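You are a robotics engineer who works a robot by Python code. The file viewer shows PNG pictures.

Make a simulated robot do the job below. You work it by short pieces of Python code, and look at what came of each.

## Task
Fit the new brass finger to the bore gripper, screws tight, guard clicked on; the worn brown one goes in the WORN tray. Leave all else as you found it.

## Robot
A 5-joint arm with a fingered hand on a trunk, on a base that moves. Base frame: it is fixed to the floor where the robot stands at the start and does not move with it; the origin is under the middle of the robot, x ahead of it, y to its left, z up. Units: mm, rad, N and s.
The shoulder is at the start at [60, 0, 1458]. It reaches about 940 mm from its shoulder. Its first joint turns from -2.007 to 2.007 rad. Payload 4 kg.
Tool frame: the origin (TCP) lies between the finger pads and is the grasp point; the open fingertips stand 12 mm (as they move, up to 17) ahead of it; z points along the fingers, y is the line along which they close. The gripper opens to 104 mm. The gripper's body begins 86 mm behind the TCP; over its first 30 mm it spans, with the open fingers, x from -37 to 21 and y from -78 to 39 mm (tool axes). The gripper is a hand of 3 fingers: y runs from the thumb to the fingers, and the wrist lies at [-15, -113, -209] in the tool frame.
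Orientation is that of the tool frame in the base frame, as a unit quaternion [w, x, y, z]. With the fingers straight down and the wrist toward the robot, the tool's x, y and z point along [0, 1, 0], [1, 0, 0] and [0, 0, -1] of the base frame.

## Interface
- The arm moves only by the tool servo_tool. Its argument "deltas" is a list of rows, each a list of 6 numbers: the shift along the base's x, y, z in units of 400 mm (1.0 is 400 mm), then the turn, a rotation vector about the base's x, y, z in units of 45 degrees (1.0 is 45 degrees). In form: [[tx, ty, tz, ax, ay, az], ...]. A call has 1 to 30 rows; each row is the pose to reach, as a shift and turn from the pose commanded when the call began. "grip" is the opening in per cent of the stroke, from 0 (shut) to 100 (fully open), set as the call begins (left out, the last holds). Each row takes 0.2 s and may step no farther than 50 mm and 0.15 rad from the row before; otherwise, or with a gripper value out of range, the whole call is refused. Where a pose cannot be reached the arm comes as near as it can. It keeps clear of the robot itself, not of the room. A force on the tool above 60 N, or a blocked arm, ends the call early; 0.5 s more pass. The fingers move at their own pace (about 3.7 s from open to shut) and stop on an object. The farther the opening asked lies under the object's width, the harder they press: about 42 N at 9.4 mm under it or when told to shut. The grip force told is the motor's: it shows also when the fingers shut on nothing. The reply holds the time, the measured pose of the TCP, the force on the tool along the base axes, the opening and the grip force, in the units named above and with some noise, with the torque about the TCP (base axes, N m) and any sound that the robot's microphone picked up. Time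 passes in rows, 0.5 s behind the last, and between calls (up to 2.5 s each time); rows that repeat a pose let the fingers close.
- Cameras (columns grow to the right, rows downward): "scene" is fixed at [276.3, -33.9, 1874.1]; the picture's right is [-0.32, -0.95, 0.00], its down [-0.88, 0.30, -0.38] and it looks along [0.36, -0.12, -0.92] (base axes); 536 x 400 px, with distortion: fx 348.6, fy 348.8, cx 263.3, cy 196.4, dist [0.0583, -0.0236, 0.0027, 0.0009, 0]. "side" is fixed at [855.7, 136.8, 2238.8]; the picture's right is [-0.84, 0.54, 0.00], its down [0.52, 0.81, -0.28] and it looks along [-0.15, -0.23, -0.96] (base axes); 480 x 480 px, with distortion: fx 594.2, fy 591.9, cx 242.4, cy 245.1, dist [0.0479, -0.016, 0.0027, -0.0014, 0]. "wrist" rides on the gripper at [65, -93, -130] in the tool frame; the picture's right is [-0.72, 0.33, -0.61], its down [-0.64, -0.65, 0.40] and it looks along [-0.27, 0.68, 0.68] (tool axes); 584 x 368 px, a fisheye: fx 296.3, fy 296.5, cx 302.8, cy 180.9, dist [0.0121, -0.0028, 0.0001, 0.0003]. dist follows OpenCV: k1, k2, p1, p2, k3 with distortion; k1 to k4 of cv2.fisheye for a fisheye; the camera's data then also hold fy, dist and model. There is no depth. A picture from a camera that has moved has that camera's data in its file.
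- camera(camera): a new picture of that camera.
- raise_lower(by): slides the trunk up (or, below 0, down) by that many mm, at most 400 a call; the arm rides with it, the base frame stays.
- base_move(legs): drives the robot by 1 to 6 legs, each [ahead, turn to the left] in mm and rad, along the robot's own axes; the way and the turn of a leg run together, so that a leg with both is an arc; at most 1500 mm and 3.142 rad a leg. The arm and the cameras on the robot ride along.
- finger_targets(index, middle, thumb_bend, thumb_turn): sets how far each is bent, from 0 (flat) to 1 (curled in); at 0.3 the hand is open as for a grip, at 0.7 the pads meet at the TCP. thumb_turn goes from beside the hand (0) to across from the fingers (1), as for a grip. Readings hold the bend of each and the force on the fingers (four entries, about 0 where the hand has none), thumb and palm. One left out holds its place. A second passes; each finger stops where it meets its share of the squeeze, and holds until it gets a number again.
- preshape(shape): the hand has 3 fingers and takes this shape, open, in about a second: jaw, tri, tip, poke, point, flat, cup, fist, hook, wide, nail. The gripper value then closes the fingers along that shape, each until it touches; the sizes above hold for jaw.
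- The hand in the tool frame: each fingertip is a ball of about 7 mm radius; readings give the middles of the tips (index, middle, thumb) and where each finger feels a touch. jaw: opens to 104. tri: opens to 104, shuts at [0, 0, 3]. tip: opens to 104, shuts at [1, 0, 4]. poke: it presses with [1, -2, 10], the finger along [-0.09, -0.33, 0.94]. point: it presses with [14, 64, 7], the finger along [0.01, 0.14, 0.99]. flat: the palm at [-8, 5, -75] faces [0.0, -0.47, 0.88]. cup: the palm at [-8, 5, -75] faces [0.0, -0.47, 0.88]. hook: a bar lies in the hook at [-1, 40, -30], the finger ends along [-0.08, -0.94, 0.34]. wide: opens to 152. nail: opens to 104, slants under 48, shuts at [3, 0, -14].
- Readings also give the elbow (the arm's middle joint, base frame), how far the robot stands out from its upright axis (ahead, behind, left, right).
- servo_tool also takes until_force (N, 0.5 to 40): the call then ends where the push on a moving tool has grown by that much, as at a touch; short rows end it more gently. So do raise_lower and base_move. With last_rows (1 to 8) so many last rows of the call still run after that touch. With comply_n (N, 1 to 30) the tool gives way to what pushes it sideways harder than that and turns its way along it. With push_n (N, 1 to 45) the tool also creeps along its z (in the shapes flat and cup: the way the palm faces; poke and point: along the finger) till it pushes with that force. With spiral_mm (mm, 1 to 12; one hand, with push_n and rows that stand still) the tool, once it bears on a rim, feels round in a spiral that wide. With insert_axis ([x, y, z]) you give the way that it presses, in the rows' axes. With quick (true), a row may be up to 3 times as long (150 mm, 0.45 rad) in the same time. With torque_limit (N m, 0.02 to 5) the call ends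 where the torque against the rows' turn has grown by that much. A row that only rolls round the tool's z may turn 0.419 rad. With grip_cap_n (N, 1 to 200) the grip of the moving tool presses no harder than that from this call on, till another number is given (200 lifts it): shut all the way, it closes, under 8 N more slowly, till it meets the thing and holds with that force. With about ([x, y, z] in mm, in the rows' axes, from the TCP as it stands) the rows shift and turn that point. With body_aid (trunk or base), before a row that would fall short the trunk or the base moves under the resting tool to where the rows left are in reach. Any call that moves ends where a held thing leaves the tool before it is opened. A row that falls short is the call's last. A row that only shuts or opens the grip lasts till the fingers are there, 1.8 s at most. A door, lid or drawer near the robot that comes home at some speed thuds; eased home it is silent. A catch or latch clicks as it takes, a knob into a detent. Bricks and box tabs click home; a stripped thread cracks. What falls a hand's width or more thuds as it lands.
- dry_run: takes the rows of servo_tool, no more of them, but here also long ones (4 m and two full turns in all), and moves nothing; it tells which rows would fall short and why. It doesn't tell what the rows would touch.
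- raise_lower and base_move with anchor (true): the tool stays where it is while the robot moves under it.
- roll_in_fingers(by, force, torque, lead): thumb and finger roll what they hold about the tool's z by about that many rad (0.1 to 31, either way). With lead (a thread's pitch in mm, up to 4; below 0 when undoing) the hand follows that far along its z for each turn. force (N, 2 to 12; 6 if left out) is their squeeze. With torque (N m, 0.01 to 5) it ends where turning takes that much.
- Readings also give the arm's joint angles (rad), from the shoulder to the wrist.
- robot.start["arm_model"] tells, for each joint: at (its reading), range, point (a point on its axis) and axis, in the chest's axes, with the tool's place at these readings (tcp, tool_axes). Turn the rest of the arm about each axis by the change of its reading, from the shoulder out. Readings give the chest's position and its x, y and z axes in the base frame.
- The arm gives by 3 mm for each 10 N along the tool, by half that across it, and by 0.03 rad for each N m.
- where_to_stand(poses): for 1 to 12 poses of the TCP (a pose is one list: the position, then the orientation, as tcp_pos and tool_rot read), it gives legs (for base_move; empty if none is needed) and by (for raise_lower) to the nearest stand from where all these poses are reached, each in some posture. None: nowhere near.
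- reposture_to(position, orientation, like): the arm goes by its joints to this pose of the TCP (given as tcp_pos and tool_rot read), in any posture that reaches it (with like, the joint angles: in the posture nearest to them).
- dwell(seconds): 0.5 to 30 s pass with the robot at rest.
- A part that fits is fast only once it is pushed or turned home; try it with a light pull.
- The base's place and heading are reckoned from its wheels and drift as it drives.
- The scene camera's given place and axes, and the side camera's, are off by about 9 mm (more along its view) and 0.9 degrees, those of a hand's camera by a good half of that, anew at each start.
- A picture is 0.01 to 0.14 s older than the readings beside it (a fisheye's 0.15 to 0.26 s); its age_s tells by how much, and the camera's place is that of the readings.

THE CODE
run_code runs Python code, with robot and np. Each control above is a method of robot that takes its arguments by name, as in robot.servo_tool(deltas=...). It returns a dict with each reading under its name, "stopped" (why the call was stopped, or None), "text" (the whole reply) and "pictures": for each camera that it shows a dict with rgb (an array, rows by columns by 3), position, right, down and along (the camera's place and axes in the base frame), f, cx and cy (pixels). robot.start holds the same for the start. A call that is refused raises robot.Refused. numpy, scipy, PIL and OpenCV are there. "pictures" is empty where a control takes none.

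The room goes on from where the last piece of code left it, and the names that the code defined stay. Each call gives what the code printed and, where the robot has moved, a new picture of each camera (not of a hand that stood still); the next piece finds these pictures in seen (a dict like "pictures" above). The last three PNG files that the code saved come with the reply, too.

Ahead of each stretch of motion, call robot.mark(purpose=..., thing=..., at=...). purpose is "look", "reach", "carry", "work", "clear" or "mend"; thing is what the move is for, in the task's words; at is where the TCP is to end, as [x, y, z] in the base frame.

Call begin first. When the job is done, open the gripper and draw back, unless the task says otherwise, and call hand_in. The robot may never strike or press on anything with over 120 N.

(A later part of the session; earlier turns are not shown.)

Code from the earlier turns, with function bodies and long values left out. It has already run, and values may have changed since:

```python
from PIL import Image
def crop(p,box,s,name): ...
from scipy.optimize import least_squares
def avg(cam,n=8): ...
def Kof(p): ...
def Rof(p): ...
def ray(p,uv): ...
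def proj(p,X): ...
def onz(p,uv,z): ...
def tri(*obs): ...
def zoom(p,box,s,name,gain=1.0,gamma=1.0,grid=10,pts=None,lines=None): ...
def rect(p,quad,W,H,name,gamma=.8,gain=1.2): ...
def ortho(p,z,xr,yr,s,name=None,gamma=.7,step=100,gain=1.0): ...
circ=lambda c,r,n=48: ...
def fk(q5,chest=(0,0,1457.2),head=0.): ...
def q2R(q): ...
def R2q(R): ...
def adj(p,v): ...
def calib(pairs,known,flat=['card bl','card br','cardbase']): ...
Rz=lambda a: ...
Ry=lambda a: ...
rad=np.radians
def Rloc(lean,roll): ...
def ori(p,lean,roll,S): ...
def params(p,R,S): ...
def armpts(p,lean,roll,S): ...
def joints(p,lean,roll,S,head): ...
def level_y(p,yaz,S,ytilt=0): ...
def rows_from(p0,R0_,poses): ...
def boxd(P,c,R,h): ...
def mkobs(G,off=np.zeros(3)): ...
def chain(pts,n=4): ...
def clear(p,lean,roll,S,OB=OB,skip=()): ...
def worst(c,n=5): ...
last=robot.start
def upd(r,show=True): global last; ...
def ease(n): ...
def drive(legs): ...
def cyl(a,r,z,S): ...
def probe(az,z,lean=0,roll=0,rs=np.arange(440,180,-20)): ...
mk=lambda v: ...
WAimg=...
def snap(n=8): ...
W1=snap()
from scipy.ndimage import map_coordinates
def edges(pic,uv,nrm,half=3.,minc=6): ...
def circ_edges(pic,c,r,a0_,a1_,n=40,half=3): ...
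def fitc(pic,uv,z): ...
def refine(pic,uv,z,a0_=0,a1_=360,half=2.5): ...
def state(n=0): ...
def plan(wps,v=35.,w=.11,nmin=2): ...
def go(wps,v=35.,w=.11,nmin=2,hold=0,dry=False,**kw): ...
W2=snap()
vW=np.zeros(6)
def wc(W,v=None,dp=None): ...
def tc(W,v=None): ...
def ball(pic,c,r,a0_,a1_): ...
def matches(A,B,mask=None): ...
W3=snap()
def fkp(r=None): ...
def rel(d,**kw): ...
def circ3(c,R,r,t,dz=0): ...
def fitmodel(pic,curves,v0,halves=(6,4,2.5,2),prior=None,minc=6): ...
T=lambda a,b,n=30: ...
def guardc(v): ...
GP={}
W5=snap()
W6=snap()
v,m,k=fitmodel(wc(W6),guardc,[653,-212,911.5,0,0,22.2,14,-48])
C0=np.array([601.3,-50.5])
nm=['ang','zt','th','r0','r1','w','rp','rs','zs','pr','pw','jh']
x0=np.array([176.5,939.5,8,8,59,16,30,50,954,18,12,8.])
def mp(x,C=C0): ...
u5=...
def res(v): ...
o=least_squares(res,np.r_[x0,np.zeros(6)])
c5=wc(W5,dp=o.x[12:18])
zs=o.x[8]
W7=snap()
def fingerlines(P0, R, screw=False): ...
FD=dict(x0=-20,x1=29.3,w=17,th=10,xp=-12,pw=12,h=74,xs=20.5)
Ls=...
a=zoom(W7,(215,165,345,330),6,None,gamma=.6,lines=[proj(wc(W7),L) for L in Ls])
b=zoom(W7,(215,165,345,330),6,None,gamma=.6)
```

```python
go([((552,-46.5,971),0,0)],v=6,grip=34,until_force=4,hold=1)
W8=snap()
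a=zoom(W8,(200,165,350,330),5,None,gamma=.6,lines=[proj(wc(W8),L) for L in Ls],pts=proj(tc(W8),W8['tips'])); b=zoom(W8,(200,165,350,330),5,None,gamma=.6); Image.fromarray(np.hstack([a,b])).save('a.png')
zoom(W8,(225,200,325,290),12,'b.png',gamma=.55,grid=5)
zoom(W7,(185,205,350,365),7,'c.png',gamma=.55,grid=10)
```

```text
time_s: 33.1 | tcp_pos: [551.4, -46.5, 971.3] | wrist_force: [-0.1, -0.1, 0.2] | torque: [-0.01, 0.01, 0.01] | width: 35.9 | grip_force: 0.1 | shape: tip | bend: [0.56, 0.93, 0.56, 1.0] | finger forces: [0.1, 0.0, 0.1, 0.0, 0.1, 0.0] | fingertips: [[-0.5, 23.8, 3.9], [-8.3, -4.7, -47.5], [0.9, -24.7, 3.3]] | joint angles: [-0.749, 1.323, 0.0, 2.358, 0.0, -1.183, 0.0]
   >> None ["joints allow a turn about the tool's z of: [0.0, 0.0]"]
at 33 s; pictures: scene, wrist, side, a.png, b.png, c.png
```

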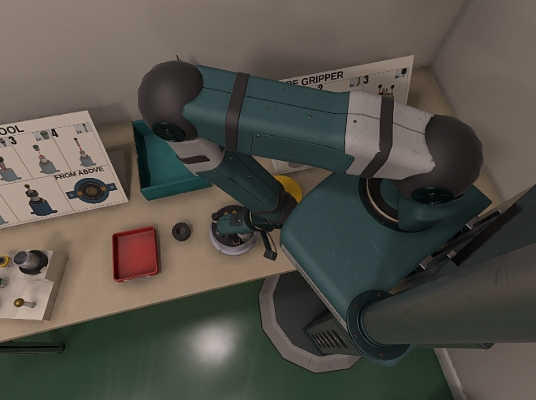

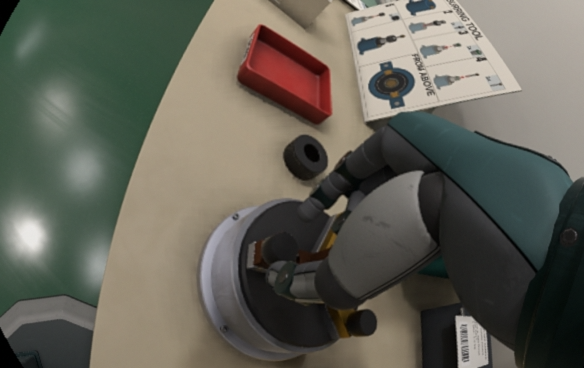

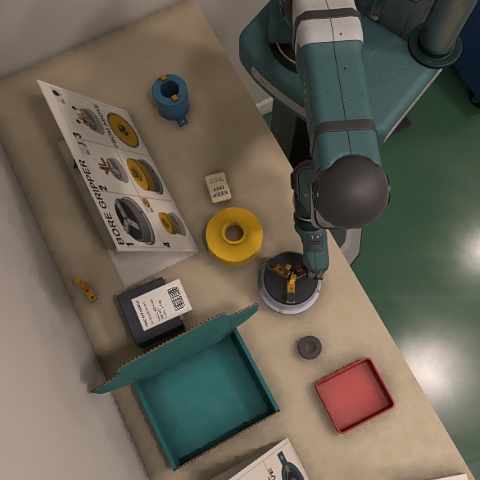

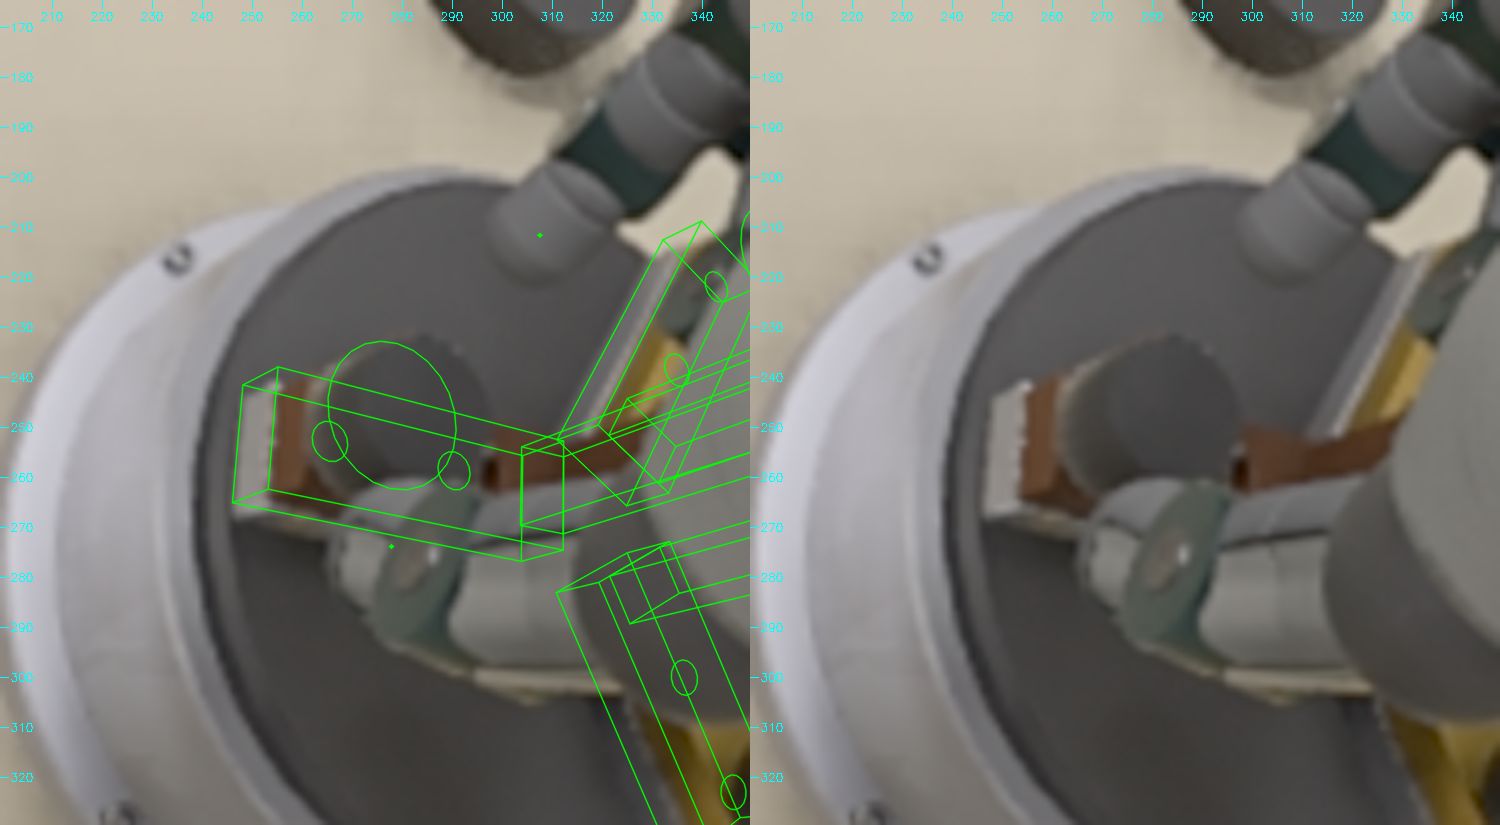

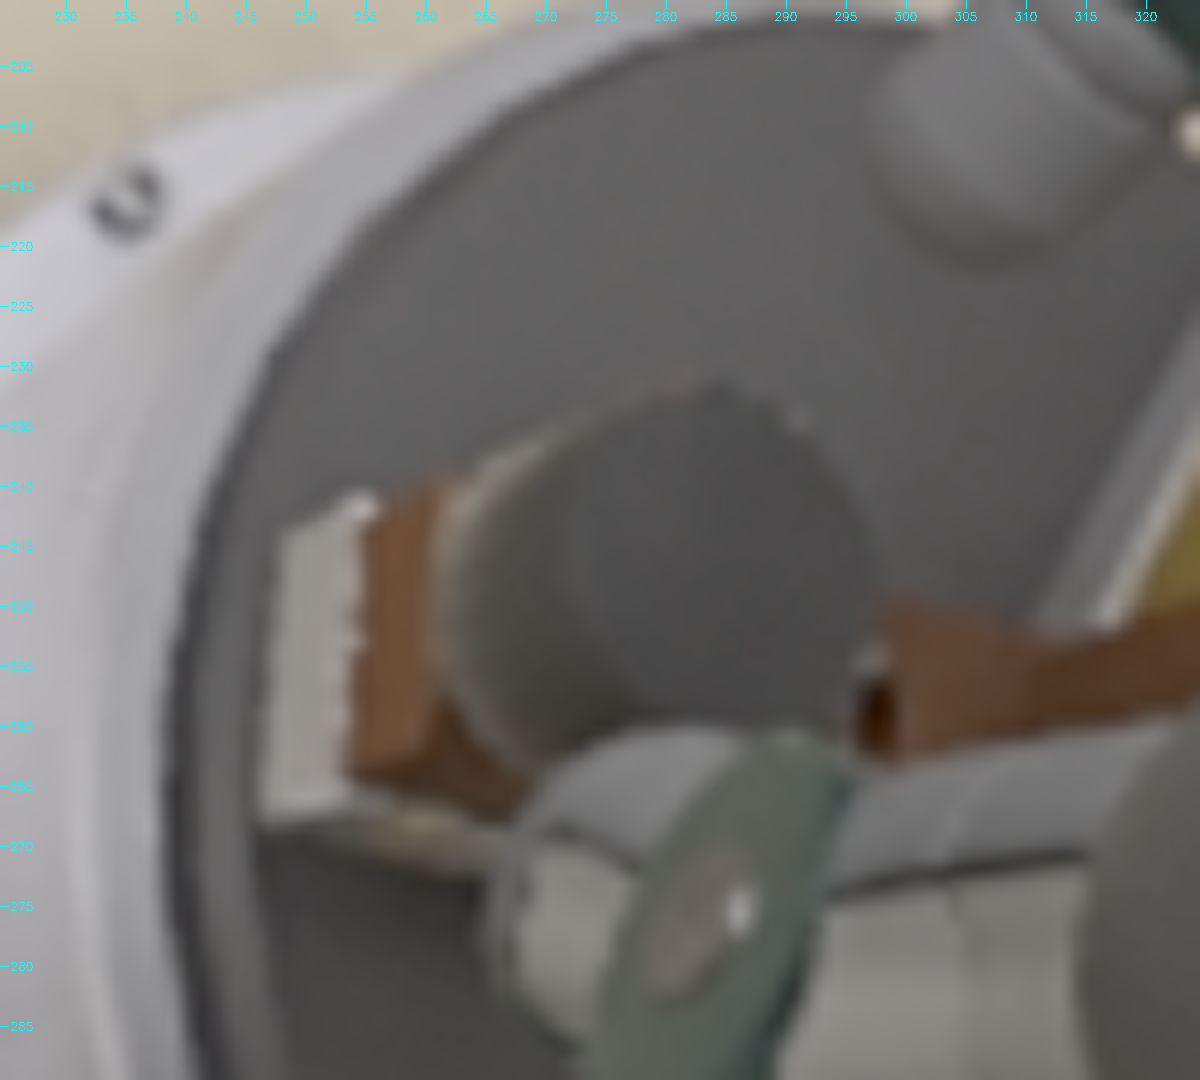

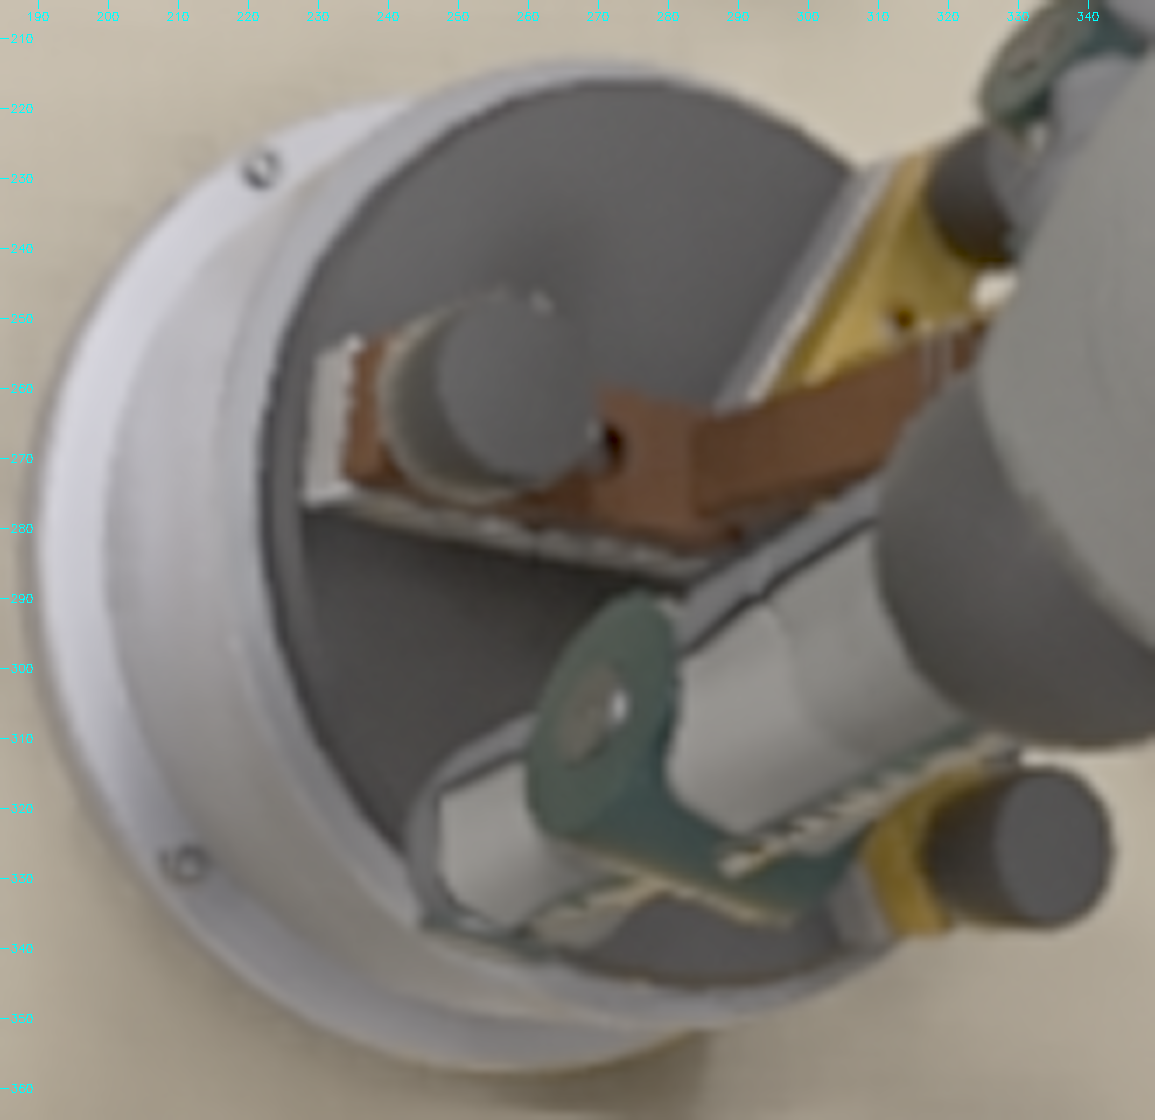

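```python
PM=dict(cx=601.3,cy=-50.5,ang=176,zj=929,jh=8,rj=60,wj=19,th=10,r0=9.7,r1=59,w=16,rp=29.5,rs=50,zs=954,pr=17.5,pw=11.5,zp=999,rb=69,ab=131,zb=872,Rp=60,zg=966,Rg=65.3,Rh=22.2)
PK=list(PM)
def Fp(m,k,r,l,z): return np.array([m['cx'],m['cy'],0])+Rz(rad(m['ang']+120*k))@[r,l,z]
def MP(m,key):
    t,k=key[0],key[1]; s=key[2] if len(key)>2 else 0; zt_=m['zj']+m['th']
    if t=='bolt': a=rad(m['ab']+90*k); return np.array([m['cx']+m['rb']*np.cos(a),m['cy']+m['rb']*np.sin(a),m['zb']])
    return Fp(m,k,*{'fti':(m['r0'],s*m['w']/2,zt_),'fto':(m['r1'],s*m['w']/2,zt_),'fbi':(m['r0'],s*m['w']/2,m['zj']),'fbo':(m['r1'],s*m['w']/2,m['zj']),'hole':(m['rp'],0,zt_),'head':(m['rs'],0,m['zs']),
      'pbo':(m['pr'],s*m['pw']/2,zt_),'pbi':(m['r0'],s*m['pw']/2,zt_),'jt':(m['rj'],s*m['wj']/2,m['zj']),'jb':(m['rj'],s*m['wj']/2,m['zj']-m['jh']),'ptop':((m['pr']+m['r0'])/2,0,m['zp']),'pto':(m['pr'],s*m['pw']/2,m['zp']),'pti':(m['r0'],s*m['pw']/2,m['zp'])}[t])
k5=[('fti',1,-1),('fto',1,-1),('fbi',1,-1),('fbo',1,-1),('hole',1),('head',1),('pbo',1,-1),('pbi',1,-1),('pbo',1,1),('jb',1,-1),('fti',0,1),('fbi',0,1),('hole',0),('pbo',0,1),('fti',2,1)]
OBS={1:(W1,{('bolt',0):(179.3,207.7),('bolt',1):(175.8,305.8),('ptop',0):(275.8,224),('ptop',2):(297.5,213),('ptop',1):(300.5,244.5),('pto',0,1):(270,231),('pto',0,-1):(269.8,215),('pti',0,1):(282,233),('pti',0,-1):(281.3,217.3)}),
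2:(W2,{('bolt',0):(166.8,213.8),('bolt',1):(163.8,327.8),('ptop',0):(280.5,239),('ptop',2):(307.5,223.5),('ptop',1):(312,262)}),
3:(W3,{('bolt',0):(169,209.3),('bolt',1):(167,333),('ptop',0):(299,230.5)}),
5:(W5,{**dict(zip(k5,u5)),('bolt',1):(31.5,187.5),('bolt',2):(160.5,145.8),('jt',1,-1):(142,114.8)}),
6:(W6,{('fti',1,-1):(88.5,36.8),('fto',1,-1):(151.7,88),('fbo',1,-1):(148.5,99.7),('hole',1):(123,49.3),('head',1):(159,48.5),('pbo',1,-1):(102.3,41.3),('hole',0):(38.7,29.2),('jb',1,-1):(144,110.8),('jt',1,-1):(145.7,101.3),('bolt',2):(163.8,136)}),
7:(W7,{('bolt',0):(222,228.7),('bolt',1):(211.5,327.8),('head',0):(258.3,260),('head',1):(335,325.7),('hole',0):(270.5,268),('jt',0,-1):(235.5,252.5),('jb',0,-1):(229.5,255),('jb',0,1):(228,277),('jt',0,1):(233.3,275),('fbo',0,1):(233.8,272.5),('fto',0,1):(239.3,271.3),('fbo',0,-1):(236,254.8),('pbo',0,1):(283.5,278.5),('pbo',0,-1):(283.8,265.3),('hole',2):(313,250.3)}),
8:(W8,{('bolt',0):(235.2,216),('jt',0,-1):(254.7,240.3),('jb',0,-1):(247.7,243.7),('jb',0,1):(246,268.5),('jt',0,1):(253,267),('fbo',0,1):(253.7,264.3),('fto',0,1):(260.3,262.3),('fbo',0,-1):(255,243),('head',0):(284.5,246.7),('hole',0):(296,258.5),('head',1):(366.5,322.5)})}
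CE={}
for n in(1,2,3):
    g=GP[n]; c=wc(OBS[n][0]); CE[n]=[('g',circ_edges(c,g[:3],65.3,70,235,20,2)),('h',circ_edges(c,g[:3]+[0,0,14],22.2,90,220,10,2))]
CE[5]=[('p',np.array([(30,21.5),(60,7.5),(124,13.5),(150,32),(166,53),(78,144.5),(40,139),(15,122),(120,137)]))]
TIPO=[((5.6,49.1,3.7),(312.44,179.7)),((-10.3,48,3.7),(329.5,195.4)),((6.3,57.9,2.6),(317.5,170.1)),((-10.4,59.1,3.7),(333.15,185.7)),((-.5,23.8,3.9),(307.5,211.5)),((.9,-24.7,3.3),(278.3,274))]
def bundle():
    ns=list(OBS); npm=len(PK)
    def res(v):
        m=dict(zip(PK,v)); vw=v[npm:npm+6]; r=[vw[:3]/.006,vw[3:]/3.5,[(m['zg']-966)/1,(m['zb']-872)/4]]
        r.append((proj(tc(W1,vw),[t[0] for t in TIPO])-[t[1] for t in TIPO]).ravel()/.7)
        for i,n in enumerate(ns):
            dp=v[npm+6+6*i:npm+12+6*i]; W,ob=OBS[n]; c=wc(W,vw,dp); r+=[dp[:3]/.003,dp[3:]/.9]
            r.append((proj(c,[MP(m,k) for k in ob])-np.array(list(ob.values()))).ravel()/.5)
            for t,e in CE.get(n,[]):
                z,R_={'g':(m['zg'],m['Rg']),'h':(m['zg']+14,m['Rh']),'p':(m['zj']-m['jh'],m['Rp'])}[t]
                r.append((np.linalg.norm(onz(c,e,z)[:,:2]-[m['cx'],m['cy']],axis=1)-R_)/.5)
            if n==3: r.append(((W['R'].T@(np.array([m['cx'],m['cy'],m['zg']])-W['p']-dp[3:]))[:2]-[.5,-5])/[1.5,.6])
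        return np.concatenate(r)
    o=least_squares(res,np.r_[[PM[k] for k in PK],vW,np.zeros(6*len(ns))],loss='soft_l1',x_scale='jac')
    return dict(zip(PK,o.x)),o.x[npm:npm+6],dict(zip(ns,o.x[npm+6:].reshape(-1,6))),o
M,vw,DP,o=bundle(); print({k:round(float(v),1) for k,v in M.items()},vw,o.cost,len(o.fun)); print(DP)
print('head in tool',W8['R'].T@(MP(M,('head',0))-W8['p']-DP[8][3:]),MP(M,('head',0))-W8['p']-DP[8][3:])
```

```text
{'cx': 601.5, 'cy': -51.3, 'ang': 175.4, 'zj': 931.1, 'jh': 9.3, 'rj': 57.8, 'wj': 18.6, 'th': 9.6, 'r0': 9.4, 'r1': 57.6, 'w': 16.0, 'rp': 29.1, 'rs': 49.8, 'zs': 956.6, 'pr': 17.6, 'pw': 11.2, 'zp': 998.6, 'rb': 70.6, 'ab': 130.8, 'zb': 874.6, 'Rp': 59.3, 'zg': 965.2, 'Rg': 66.2, 'Rh': 22.5} [ 0.001  0.003  0.002  0.811 -0.824 -1.566] 79.75151874377359 302
{1: array([ 0.   , -0.   , -0.003,  0.666, -1.767, -0.152]), 2: array([-0.001, -0.001,  0.   , -1.034, -0.627,  0.142]), 3: array([ 0.002,  0.   ,  0.   ,  0.696, -0.159,  0.01 ]), 5: array([0.003, 0.001, 0.001, 0.777, 0.891, 2.21 ]), 6: array([-0.   ,  0.002, -0.001, -0.493,  0.422, -1.055]), 7: array([ 0.   , -0.001,  0.   , -0.54 , -0.107, -0.241]), 8: array([ 0.   , -0.002,  0.   , -0.101,  0.724,  0.537])}
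head in tool [-1.271 -1.039 15.219] [  0.639  -1.539 -15.216]
at 33 s; pictures: none, as the robot has not moved
```

```python
vW=vw; PM.update(M)
rel([1.2,-1.2,-18.5],v=5,until_force=4,hold=1)
W9=snap(); pScrew=np.array(last['tcp_pos'])
if not last['stopped']:
    robot.mark(purpose='work',thing='screw of the worn finger',at=[552,-48,955])
    upd(robot.roll_in_fingers(by=-6.3,force=10,lead=-1.0))
W10=snap()
a=zoom(W9,(235,185,345,295),7,None,gamma=.55); b=zoom(W10,(235,185,345,295),7,None,gamma=.55); Image.fromarray(np.hstack([a,b])).save('a.png')
```

```text
time_s: 34.4 | tcp_pos: [553.0, -48.1, 954.2] | wrist_force: [-0.2, 0.5, 0.5] | torque: [-0.01, 0.01, -0.01] | width: 35.8 | grip_force: 0.0 | shape: tip | bend: [0.56, 0.93, 0.56, 1.0] | finger forces: [0.0, 0.1, 0.0, 0.0, 0.0, 0.0] | fingertips: [[0.6, 25.1, 4.5], [-8.3, -4.7, -47.5], [0.9, -24.7, 3.3]] | joint angles: [-0.744, 1.379, 0.0, 2.311, 0.0, -1.194, 0.002]
   >> None ["joints allow a turn about the tool's z of: [0.0, 0.0]"]
time_s: 36.9 | tcp_pos: [553.6, -47.4, 955.5] | wrist_force: [0.5, 0.8, -0.3] | torque: [0.01, 0.02, 0.04] | width: 16.0 | grip_force: 9.4 | shape: tip | bend: [0.65, 1.0, 0.63, 1.0] | finger forces: [9.8, 0.0, 0.0, 0.0, 8.4, 0.1] | fingertips: [[-0.3, 13.6, 3.4], [-9.3, -2.8, -56.1], [-0.2, -15.9, 2.3]] | joint angles: [-0.742, 1.377, 0.0, 2.309, 0.0, -1.19, 0.002]
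   >> the wrist has no room to roll ['mean force: [0.91, 1.88, 0.7]', 'touch: [[1.1, 8.7, 3.7], -, [-0.2, -11.3, 3.0]]', 'fingers rolled: 0.0', 'strokes: 0', 'stopped: the wrist has no room to roll']
at 37 s; pictures: scene, wrist, side, a.png
```

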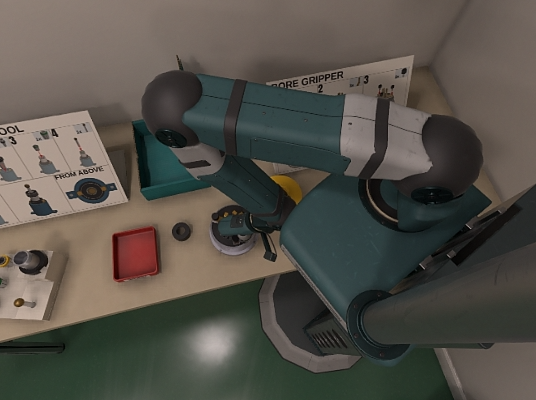

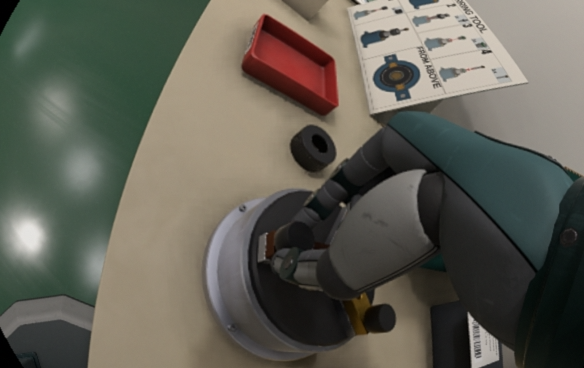

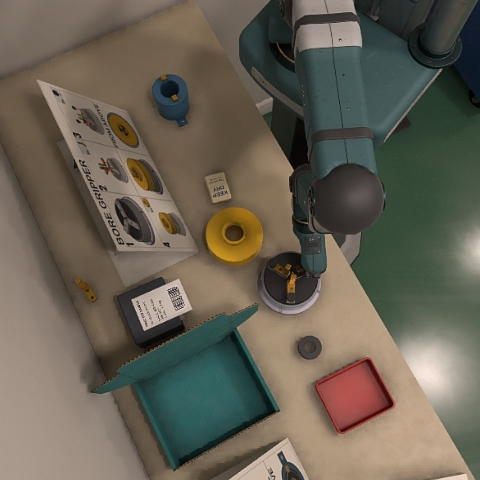

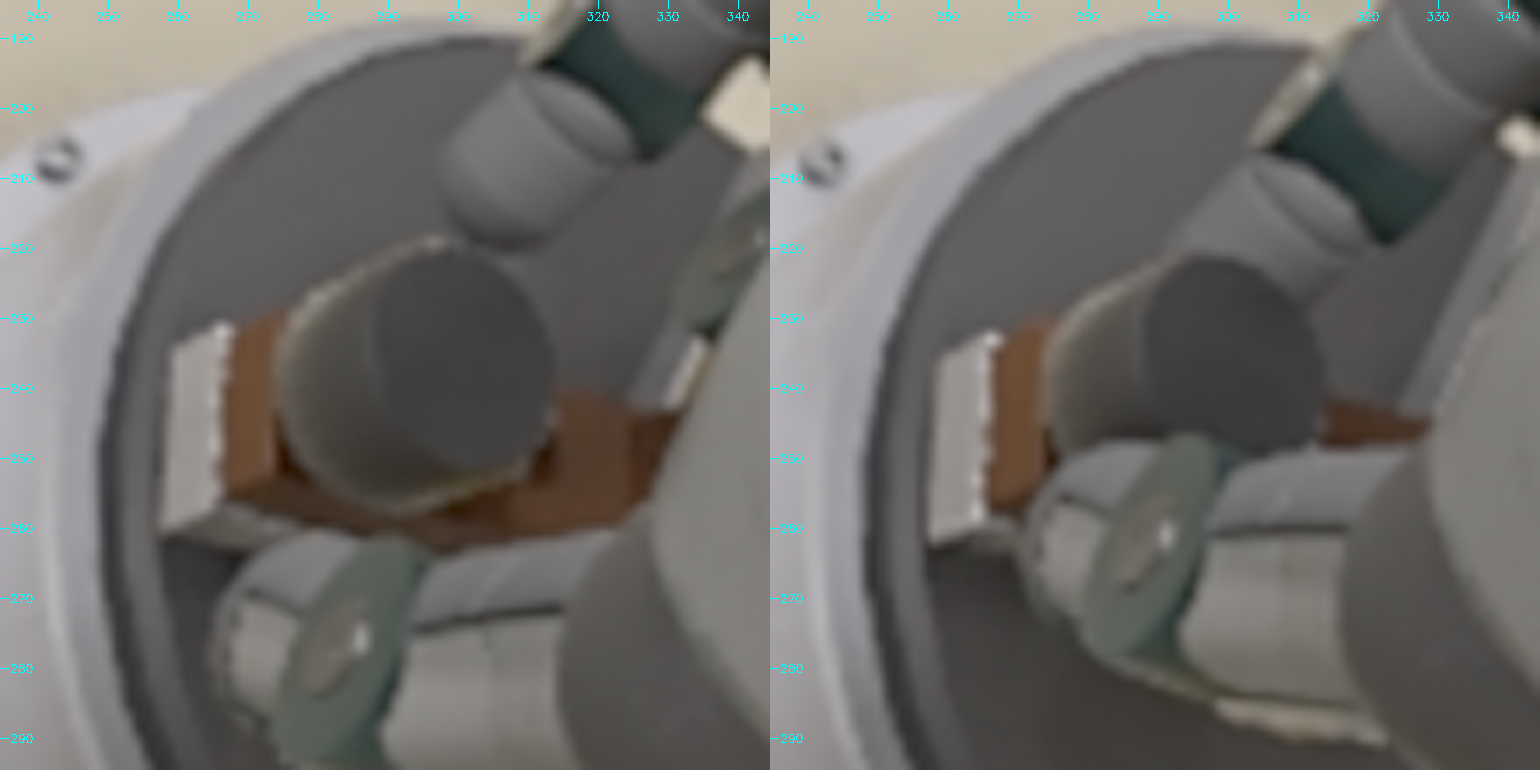

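```python
try:
    upd(robot.roll_in_fingers(by=-1.5,force=12))
except robot.Refused as e: print('refused',e)
W11=snap()
a=zoom(W10,(235,185,345,295),7,None,gamma=.55); b=zoom(W11,(235,185,345,295),7,None,gamma=.55); Image.fromarray(np.hstack([a,b])).save('a.png')
```

```text
time_s: 45.7 | tcp_pos: [553.4, -47.8, 953.8] | wrist_force: [-0.3, -0.3, -0.9] | torque: [0.02, 0.03, -0.03] | width: 24.9 | grip_force: 0.0 | shape: tip | bend: [0.61, 0.95, 0.6, 1.0] | finger forces: [0.0, 0.1, 0.0, 0.0, 0.1, 0.0] | fingertips: [[2.7, 17.4, 4.0], [-7.9, -4.5, -49.7], [-1.9, -20.1, 3.2]] | joint angles: [-0.74, 1.377, 0.0, 2.309, 0.0, -1.189, 0.0]
   >> None ['fingers rolled: -1.466', 'strokes: 4']
at 46 s; pictures: scene, wrist, side, a.png
```

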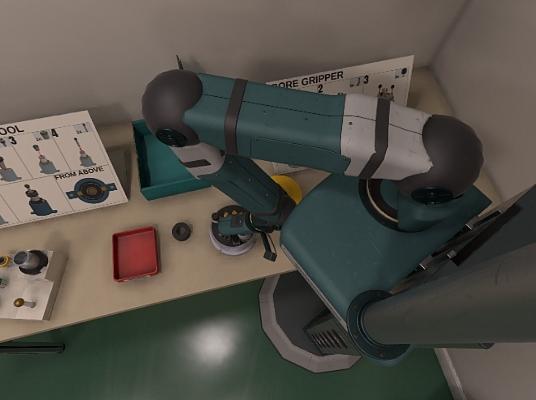

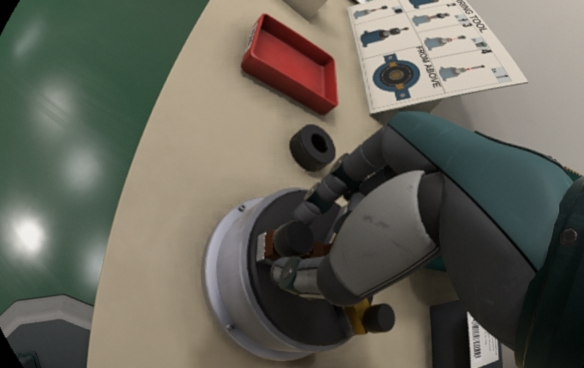

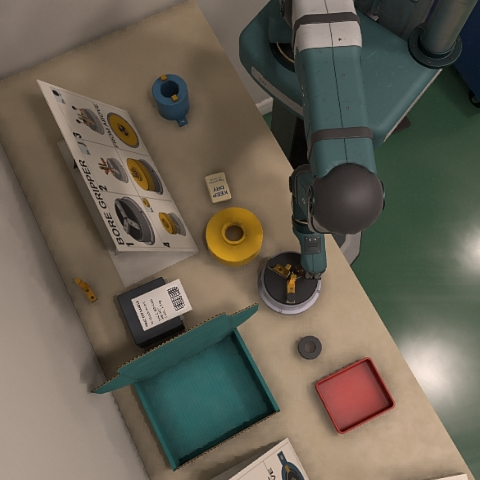

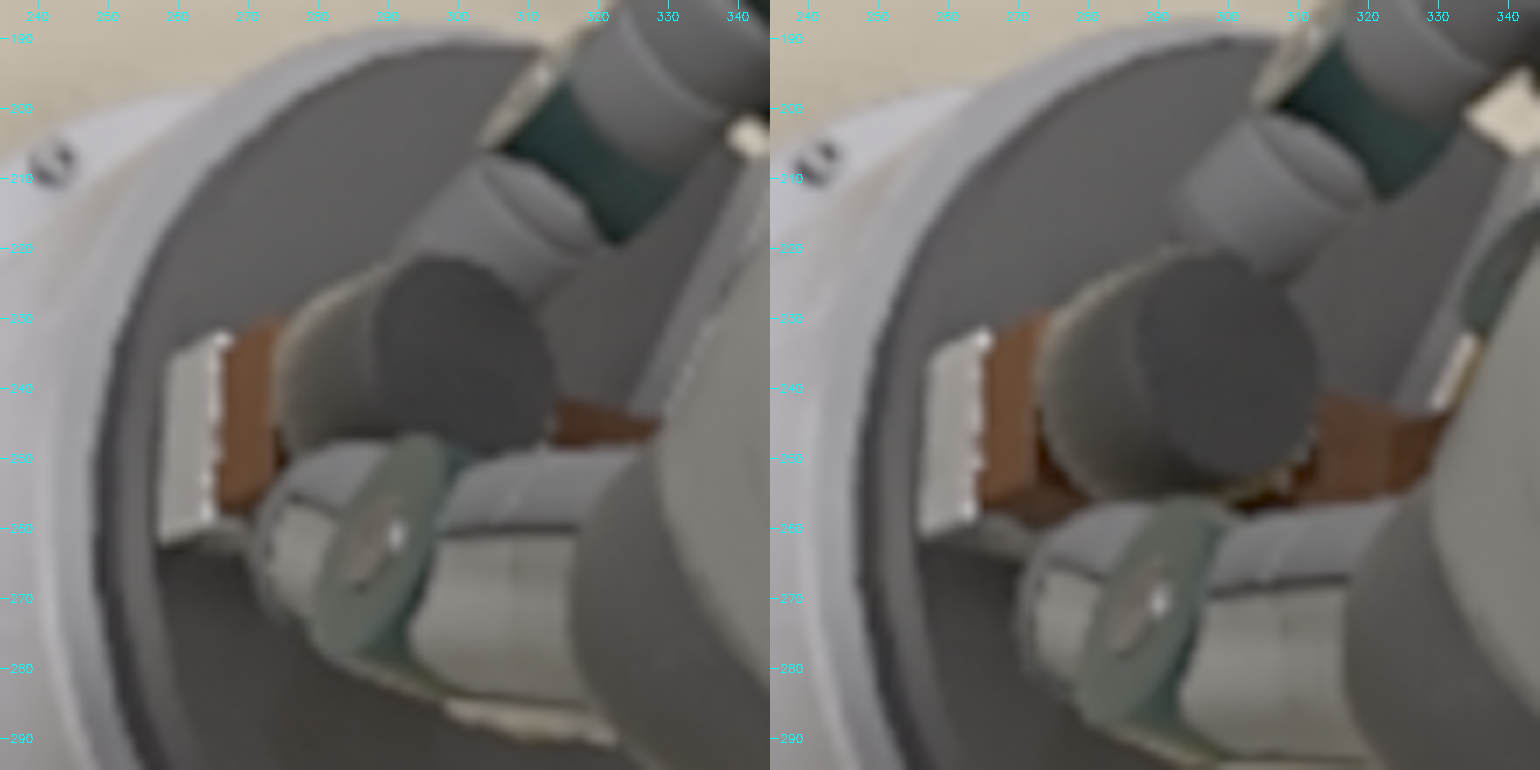

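```python
def shift(A,B,box,init=(0,0),mask=None):
    x0,y0,x1,y1=box; yy,xx=np.mgrid[y0:y1,x0:x1]; 
    if mask is not None: m=mask(xx,yy); xx,yy=xx[m],yy[m]
    a=A['flt'][yy,xx]; 
    def res(v): return (np.stack([map_coordinates(B['flt'][...,c],[yy+v[1],xx+v[0]],order=1) for c in range(3)],-1)*v[2]-a).ravel()
    o=least_squares(res,[init[0]+.1,init[1]+.1,1.],loss='soft_l1',f_scale=3,diff_step=None); return o.x[:2]
def headpos(W,z0):
    cv=lambda v:[circ3([v[0],v[1],z0],np.eye(3),9.7,T(-20,200,30))]
    h=MP(M,('head',0)); v,m,k=fitmodel(wc(W),cv,h[:2],halves=(4,3,2,2),minc=2); return np.r_[v,z0]
def rise(W,guess=0):
    c9=wc(W9); e0=MP(M,('fbo',0,0)); ini=proj(wc(W),e0)-proj(c9,e0)
    sb=shift(W9,W,(252,232,272,264),ini); h=proj(wc(W),headpos(W,956.6+guess))-proj(c9,headpos(W9,956.6))
    hp=MP(M,('head',0)); par=(proj(wc(W),hp)-proj(c9,hp))-ini
    dz=proj(c9,hp+[0,0,1+guess])-proj(c9,hp); dz/=(1+guess); d=h-sb-par
    return round(float(d@dz/(dz@dz)),2),round(float((d[0]*dz[1]-d[1]*dz[0])/np.linalg.norm(dz)),2),sb
print(rise(W10),rise(W11))
upd(robot.roll_in_fingers(by=-6.3,force=12))
W12=snap(); print(rise(W12))
a=zoom(W11,(235,185,345,295),7,None,gamma=.55); b=zoom(W12,(235,185,345,295),7,None,gamma=.55); Image.fromarray(np.hstack([a,b])).save('a.png')
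```

```text
(0.95, 0.71, array([-0.516,  1.572])) (0.59, 0.18, array([-1.617,  0.779]))
time_s: 70.5 | tcp_pos: [553.4, -47.8, 953.8] | wrist_force: [1.6, 0.8, -0.1] | torque: [0.02, 0.01, 0.0] | width: 25.7 | grip_force: 0.1 | shape: tip | bend: [0.61, 0.96, 0.59, 1.0] | finger forces: [0.1, 0.0, 0.0, 0.1, 0.0, 0.1] | fingertips: [[0.2, 18.1, 3.5], [-8.7, -2.7, -51.9], [0.0, -22.0, 2.7]] | joint angles: [-0.74, 1.377, 0.0, 2.309, 0.0, -1.189, 0.0]
   >> None ['mean force: [0.56, 0.26, -0.04]', 'fingers rolled: -6.318', 'strokes: 11']
(2.55, 0.43, array([-1.697,  1.058]))
at 70 s; pictures: scene, wrist, side, a.png
```

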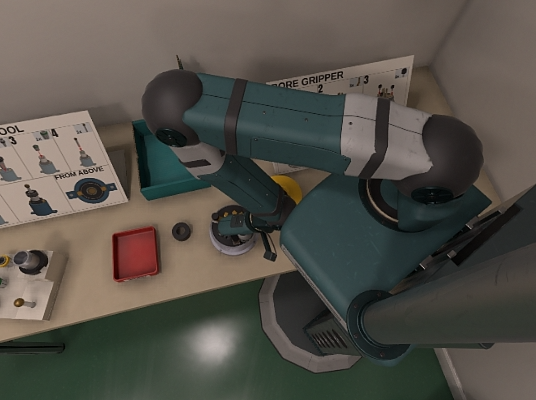

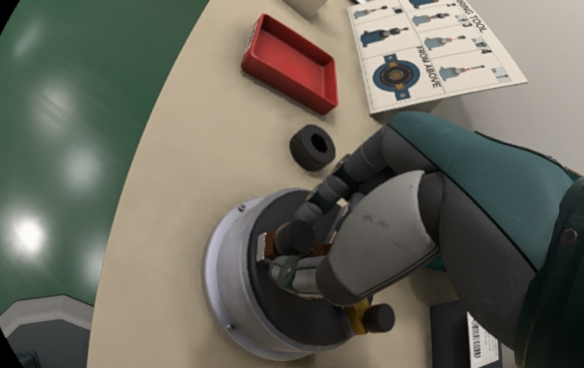

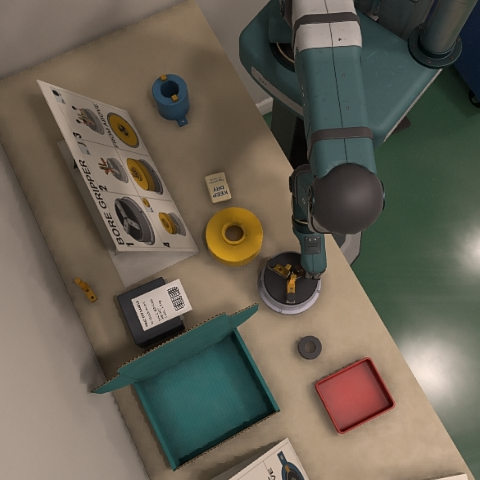

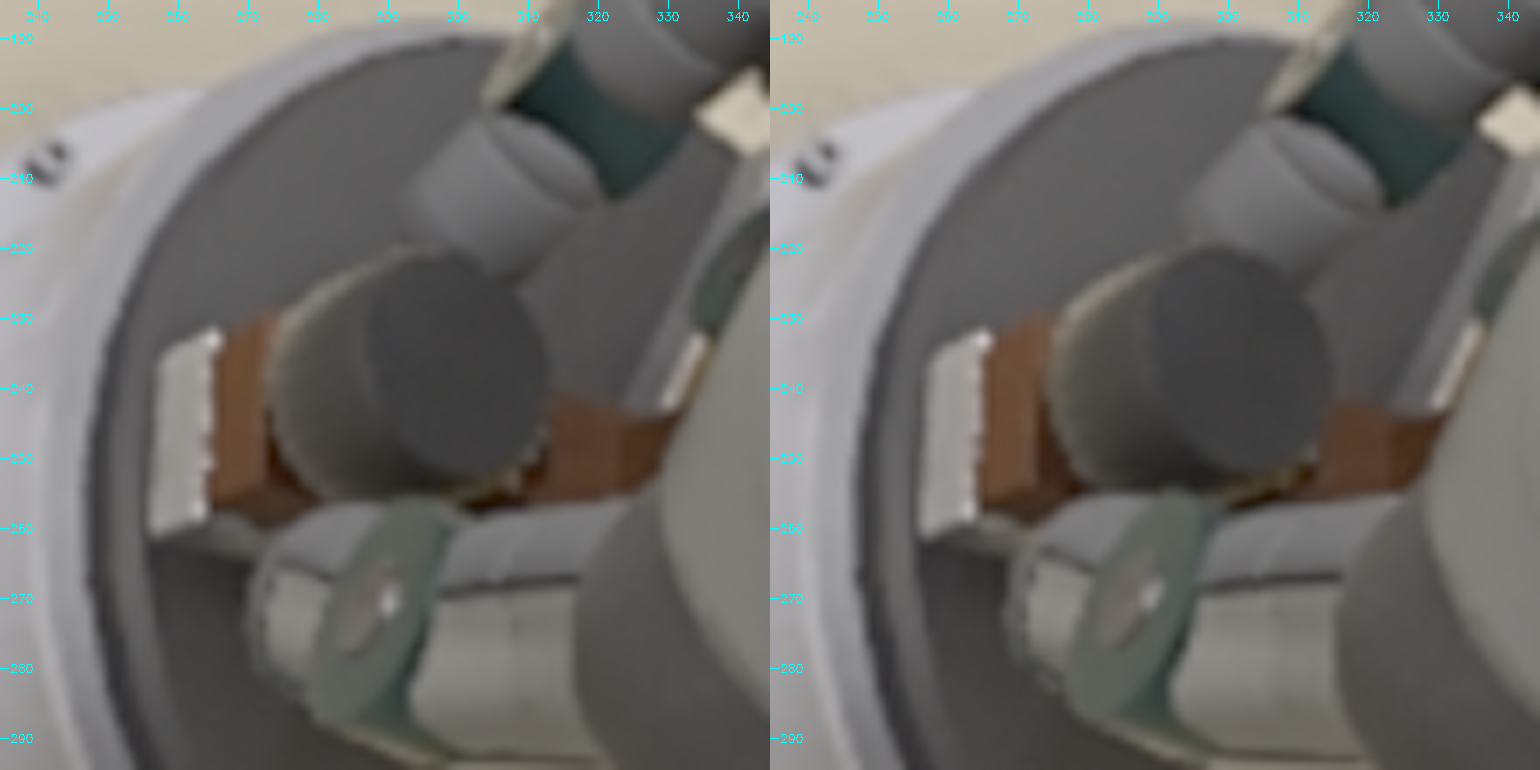

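```python
r=upd(robot.roll_in_fingers(by=-12.6,force=7,lead=-2.0))
if r['stopped'] and 'no room' in r['stopped']:
    upd(robot.roll_in_fingers(by=-7,force=8))
W13=snap(); print(rise(W13,4))
a=zoom(W12,(235,185,345,295),7,None,gamma=.55); b=zoom(W13,(235,185,345,295),7,None,gamma=.55); Image.fromarray(np.hstack([a,b])).save('a.png')
```

```text
time_s: 72.3 | tcp_pos: [553.6, -47.6, 954.0] | wrist_force: [1.6, 0.1, 0.9] | torque: [0.0, -0.01, 0.01] | width: 16.0 | grip_force: 6.6 | shape: tip | bend: [0.64, 1.0, 0.63, 1.0] | finger forces: [6.4, 0.0, 0.1, 0.0, 5.7, 0.0] | fingertips: [[1.0, 14.4, 3.7], [-8.2, -2.8, -57.1], [0.2, -16.9, 2.8]] | joint angles: [-0.74, 1.375, 0.0, 2.311, 0.0, -1.189, 0.0]
   >> the wrist has no room to roll ['mean force: [0.77, -0.04, 0.47]', 'touch: [[1.3, 9.2, 3.8], -, [0.7, -10.4, 3.1]]', 'fingers rolled: 0.0', 'strokes: 0', 'stopped: the wrist has no room to roll']
time_s: 96.7 | tcp_pos: [553.5, -47.8, 953.8] | wrist_force: [0.4, 0.5, 0.3] | torque: [-0.01, -0.01, 0.02] | width: 24.8 | grip_force: 0.0 | shape: tip | bend: [0.6, 0.95, 0.59, 1.0] | finger forces: [0.0, 0.0, 0.1, 0.0, 0.0, 0.1] | fingertips: [[1.0, 18.0, 3.8], [-7.6, -4.6, -49.6], [-1.7, -22.0, 2.7]] | joint angles: [-0.74, 1.377, 0.0, 2.309, 0.0, -1.189, 0.0]
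   >> None ['fingers rolled: -6.964', 'strokes: 12']
(4.15, 0.32, array([-1.479,  1.197]))
at 97 s; pictures: scene, wrist, side, a.png
```

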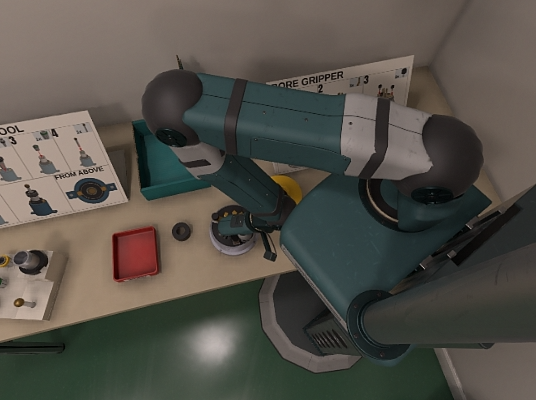

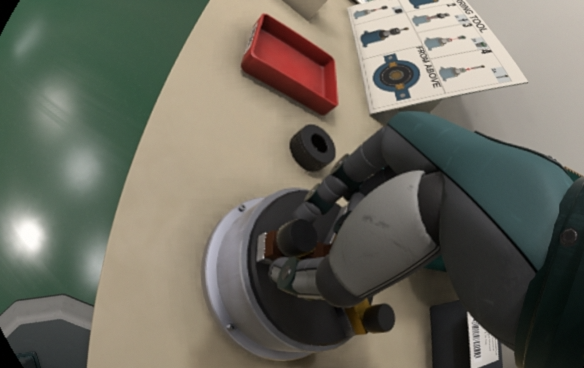

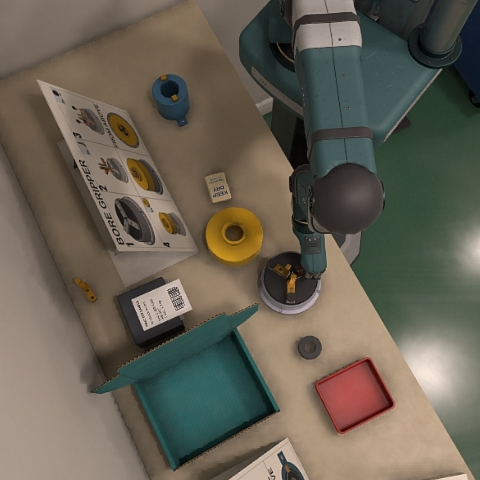

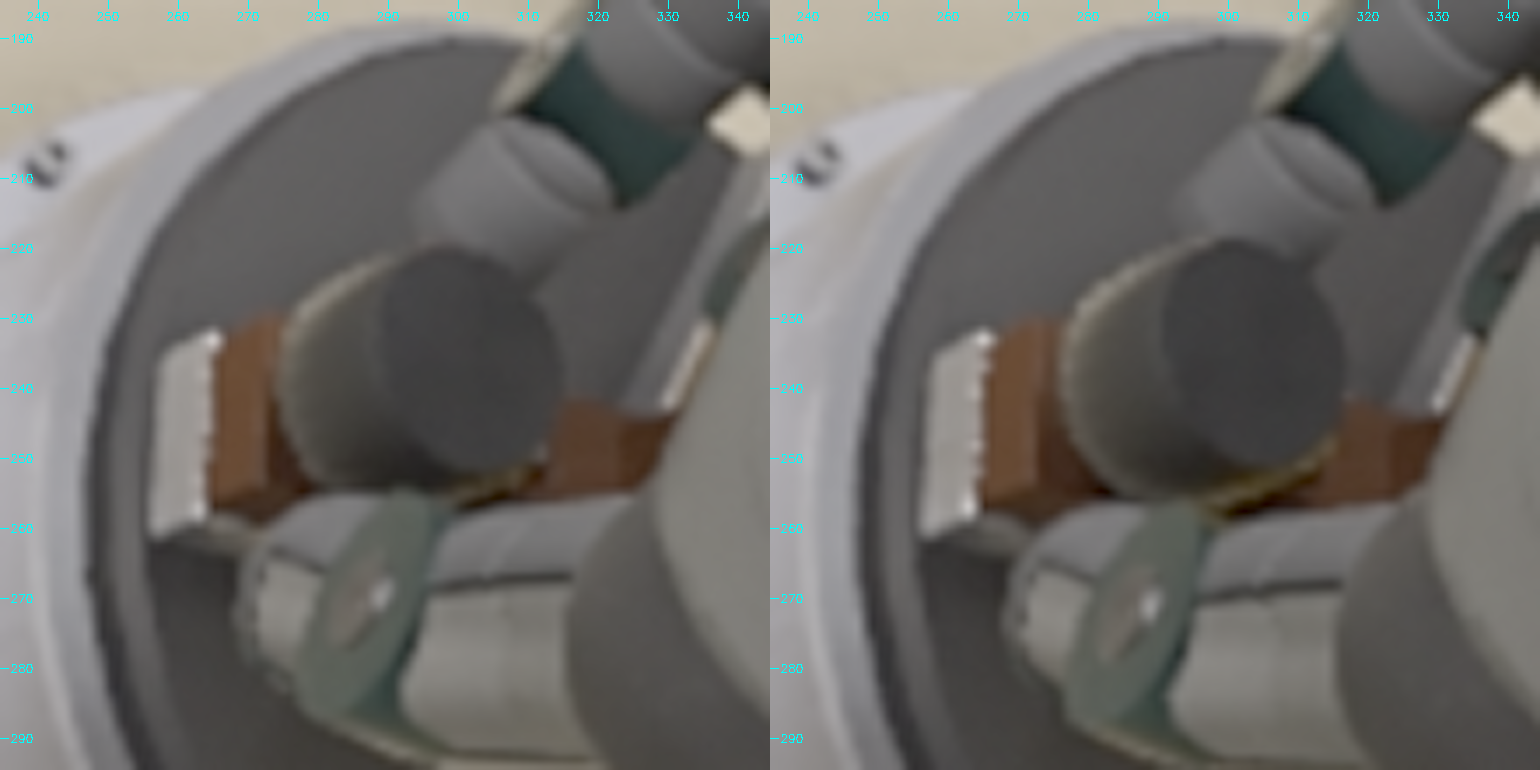

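```python
rel([-0.5,-0.8,4],v=3)
prev=4.15
for i in range(3):
    upd(robot.roll_in_fingers(by=-4.0,force=7))
    W14=snap(); h=rise(W14,prev+.6); print(h)
    if h[0]-prev<.45 or last['stopped'] or last['grip_force']>1: break
    prev=h[0]
a=zoom(W13,(235,185,345,295),7,None,gamma=.55); b=zoom(W14,(235,185,345,295),7,None,gamma=.55); Image.fromarray(np.hstack([a,b])).save('a.png')
```

```text
time_s: 97.4 | tcp_pos: [554.5, -48.4, 958.7] | wrist_force: [-0.7, -0.4, 0.2] | torque: [-0.02, -0.03, -0.01] | width: 24.6 | grip_force: 0.0 | shape: tip | bend: [0.6, 0.93, 0.6, 1.0] | finger forces: [0.0, 0.0, 0.1, 0.0, 0.0, 0.0] | fingertips: [[-0.2, 18.6, 3.7], [-8.5, -4.6, -47.3], [0.4, -21.0, 3.7]] | joint angles: [-0.74, 1.367, 0.0, 2.323, 0.0, -1.194, 0.0]
   >> None ["joints allow a turn about the tool's z of: [0.0, 0.0]"]
time_s: 116.3 | tcp_pos: [554.5, -48.4, 958.8] | wrist_force: [0.4, 0.3, -0.8] | torque: [0.02, 0.02, -0.03] | width: 23.2 | grip_force: 0.1 | shape: tip | bend: [0.6, 0.95, 0.61, 1.0] | finger forces: [0.0, 0.0, 0.0, 0.0, 0.0, 0.0] | fingertips: [[-0.2, 18.6, 3.7], [-8.8, -3.6, -51.1], [1.4, -20.3, 3.5]] | joint angles: [-0.74, 1.367, 0.0, 2.323, 0.0, -1.192, 0.0]
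   >> None ['mean force: [1.36, 1.1, 0.29]', 'fingers rolled: -4.049', 'strokes: 8']
(4.35, -0.44, array([-3.805,  0.55 ]))
at 116 s; pictures: scene, wrist, side, a.png
```

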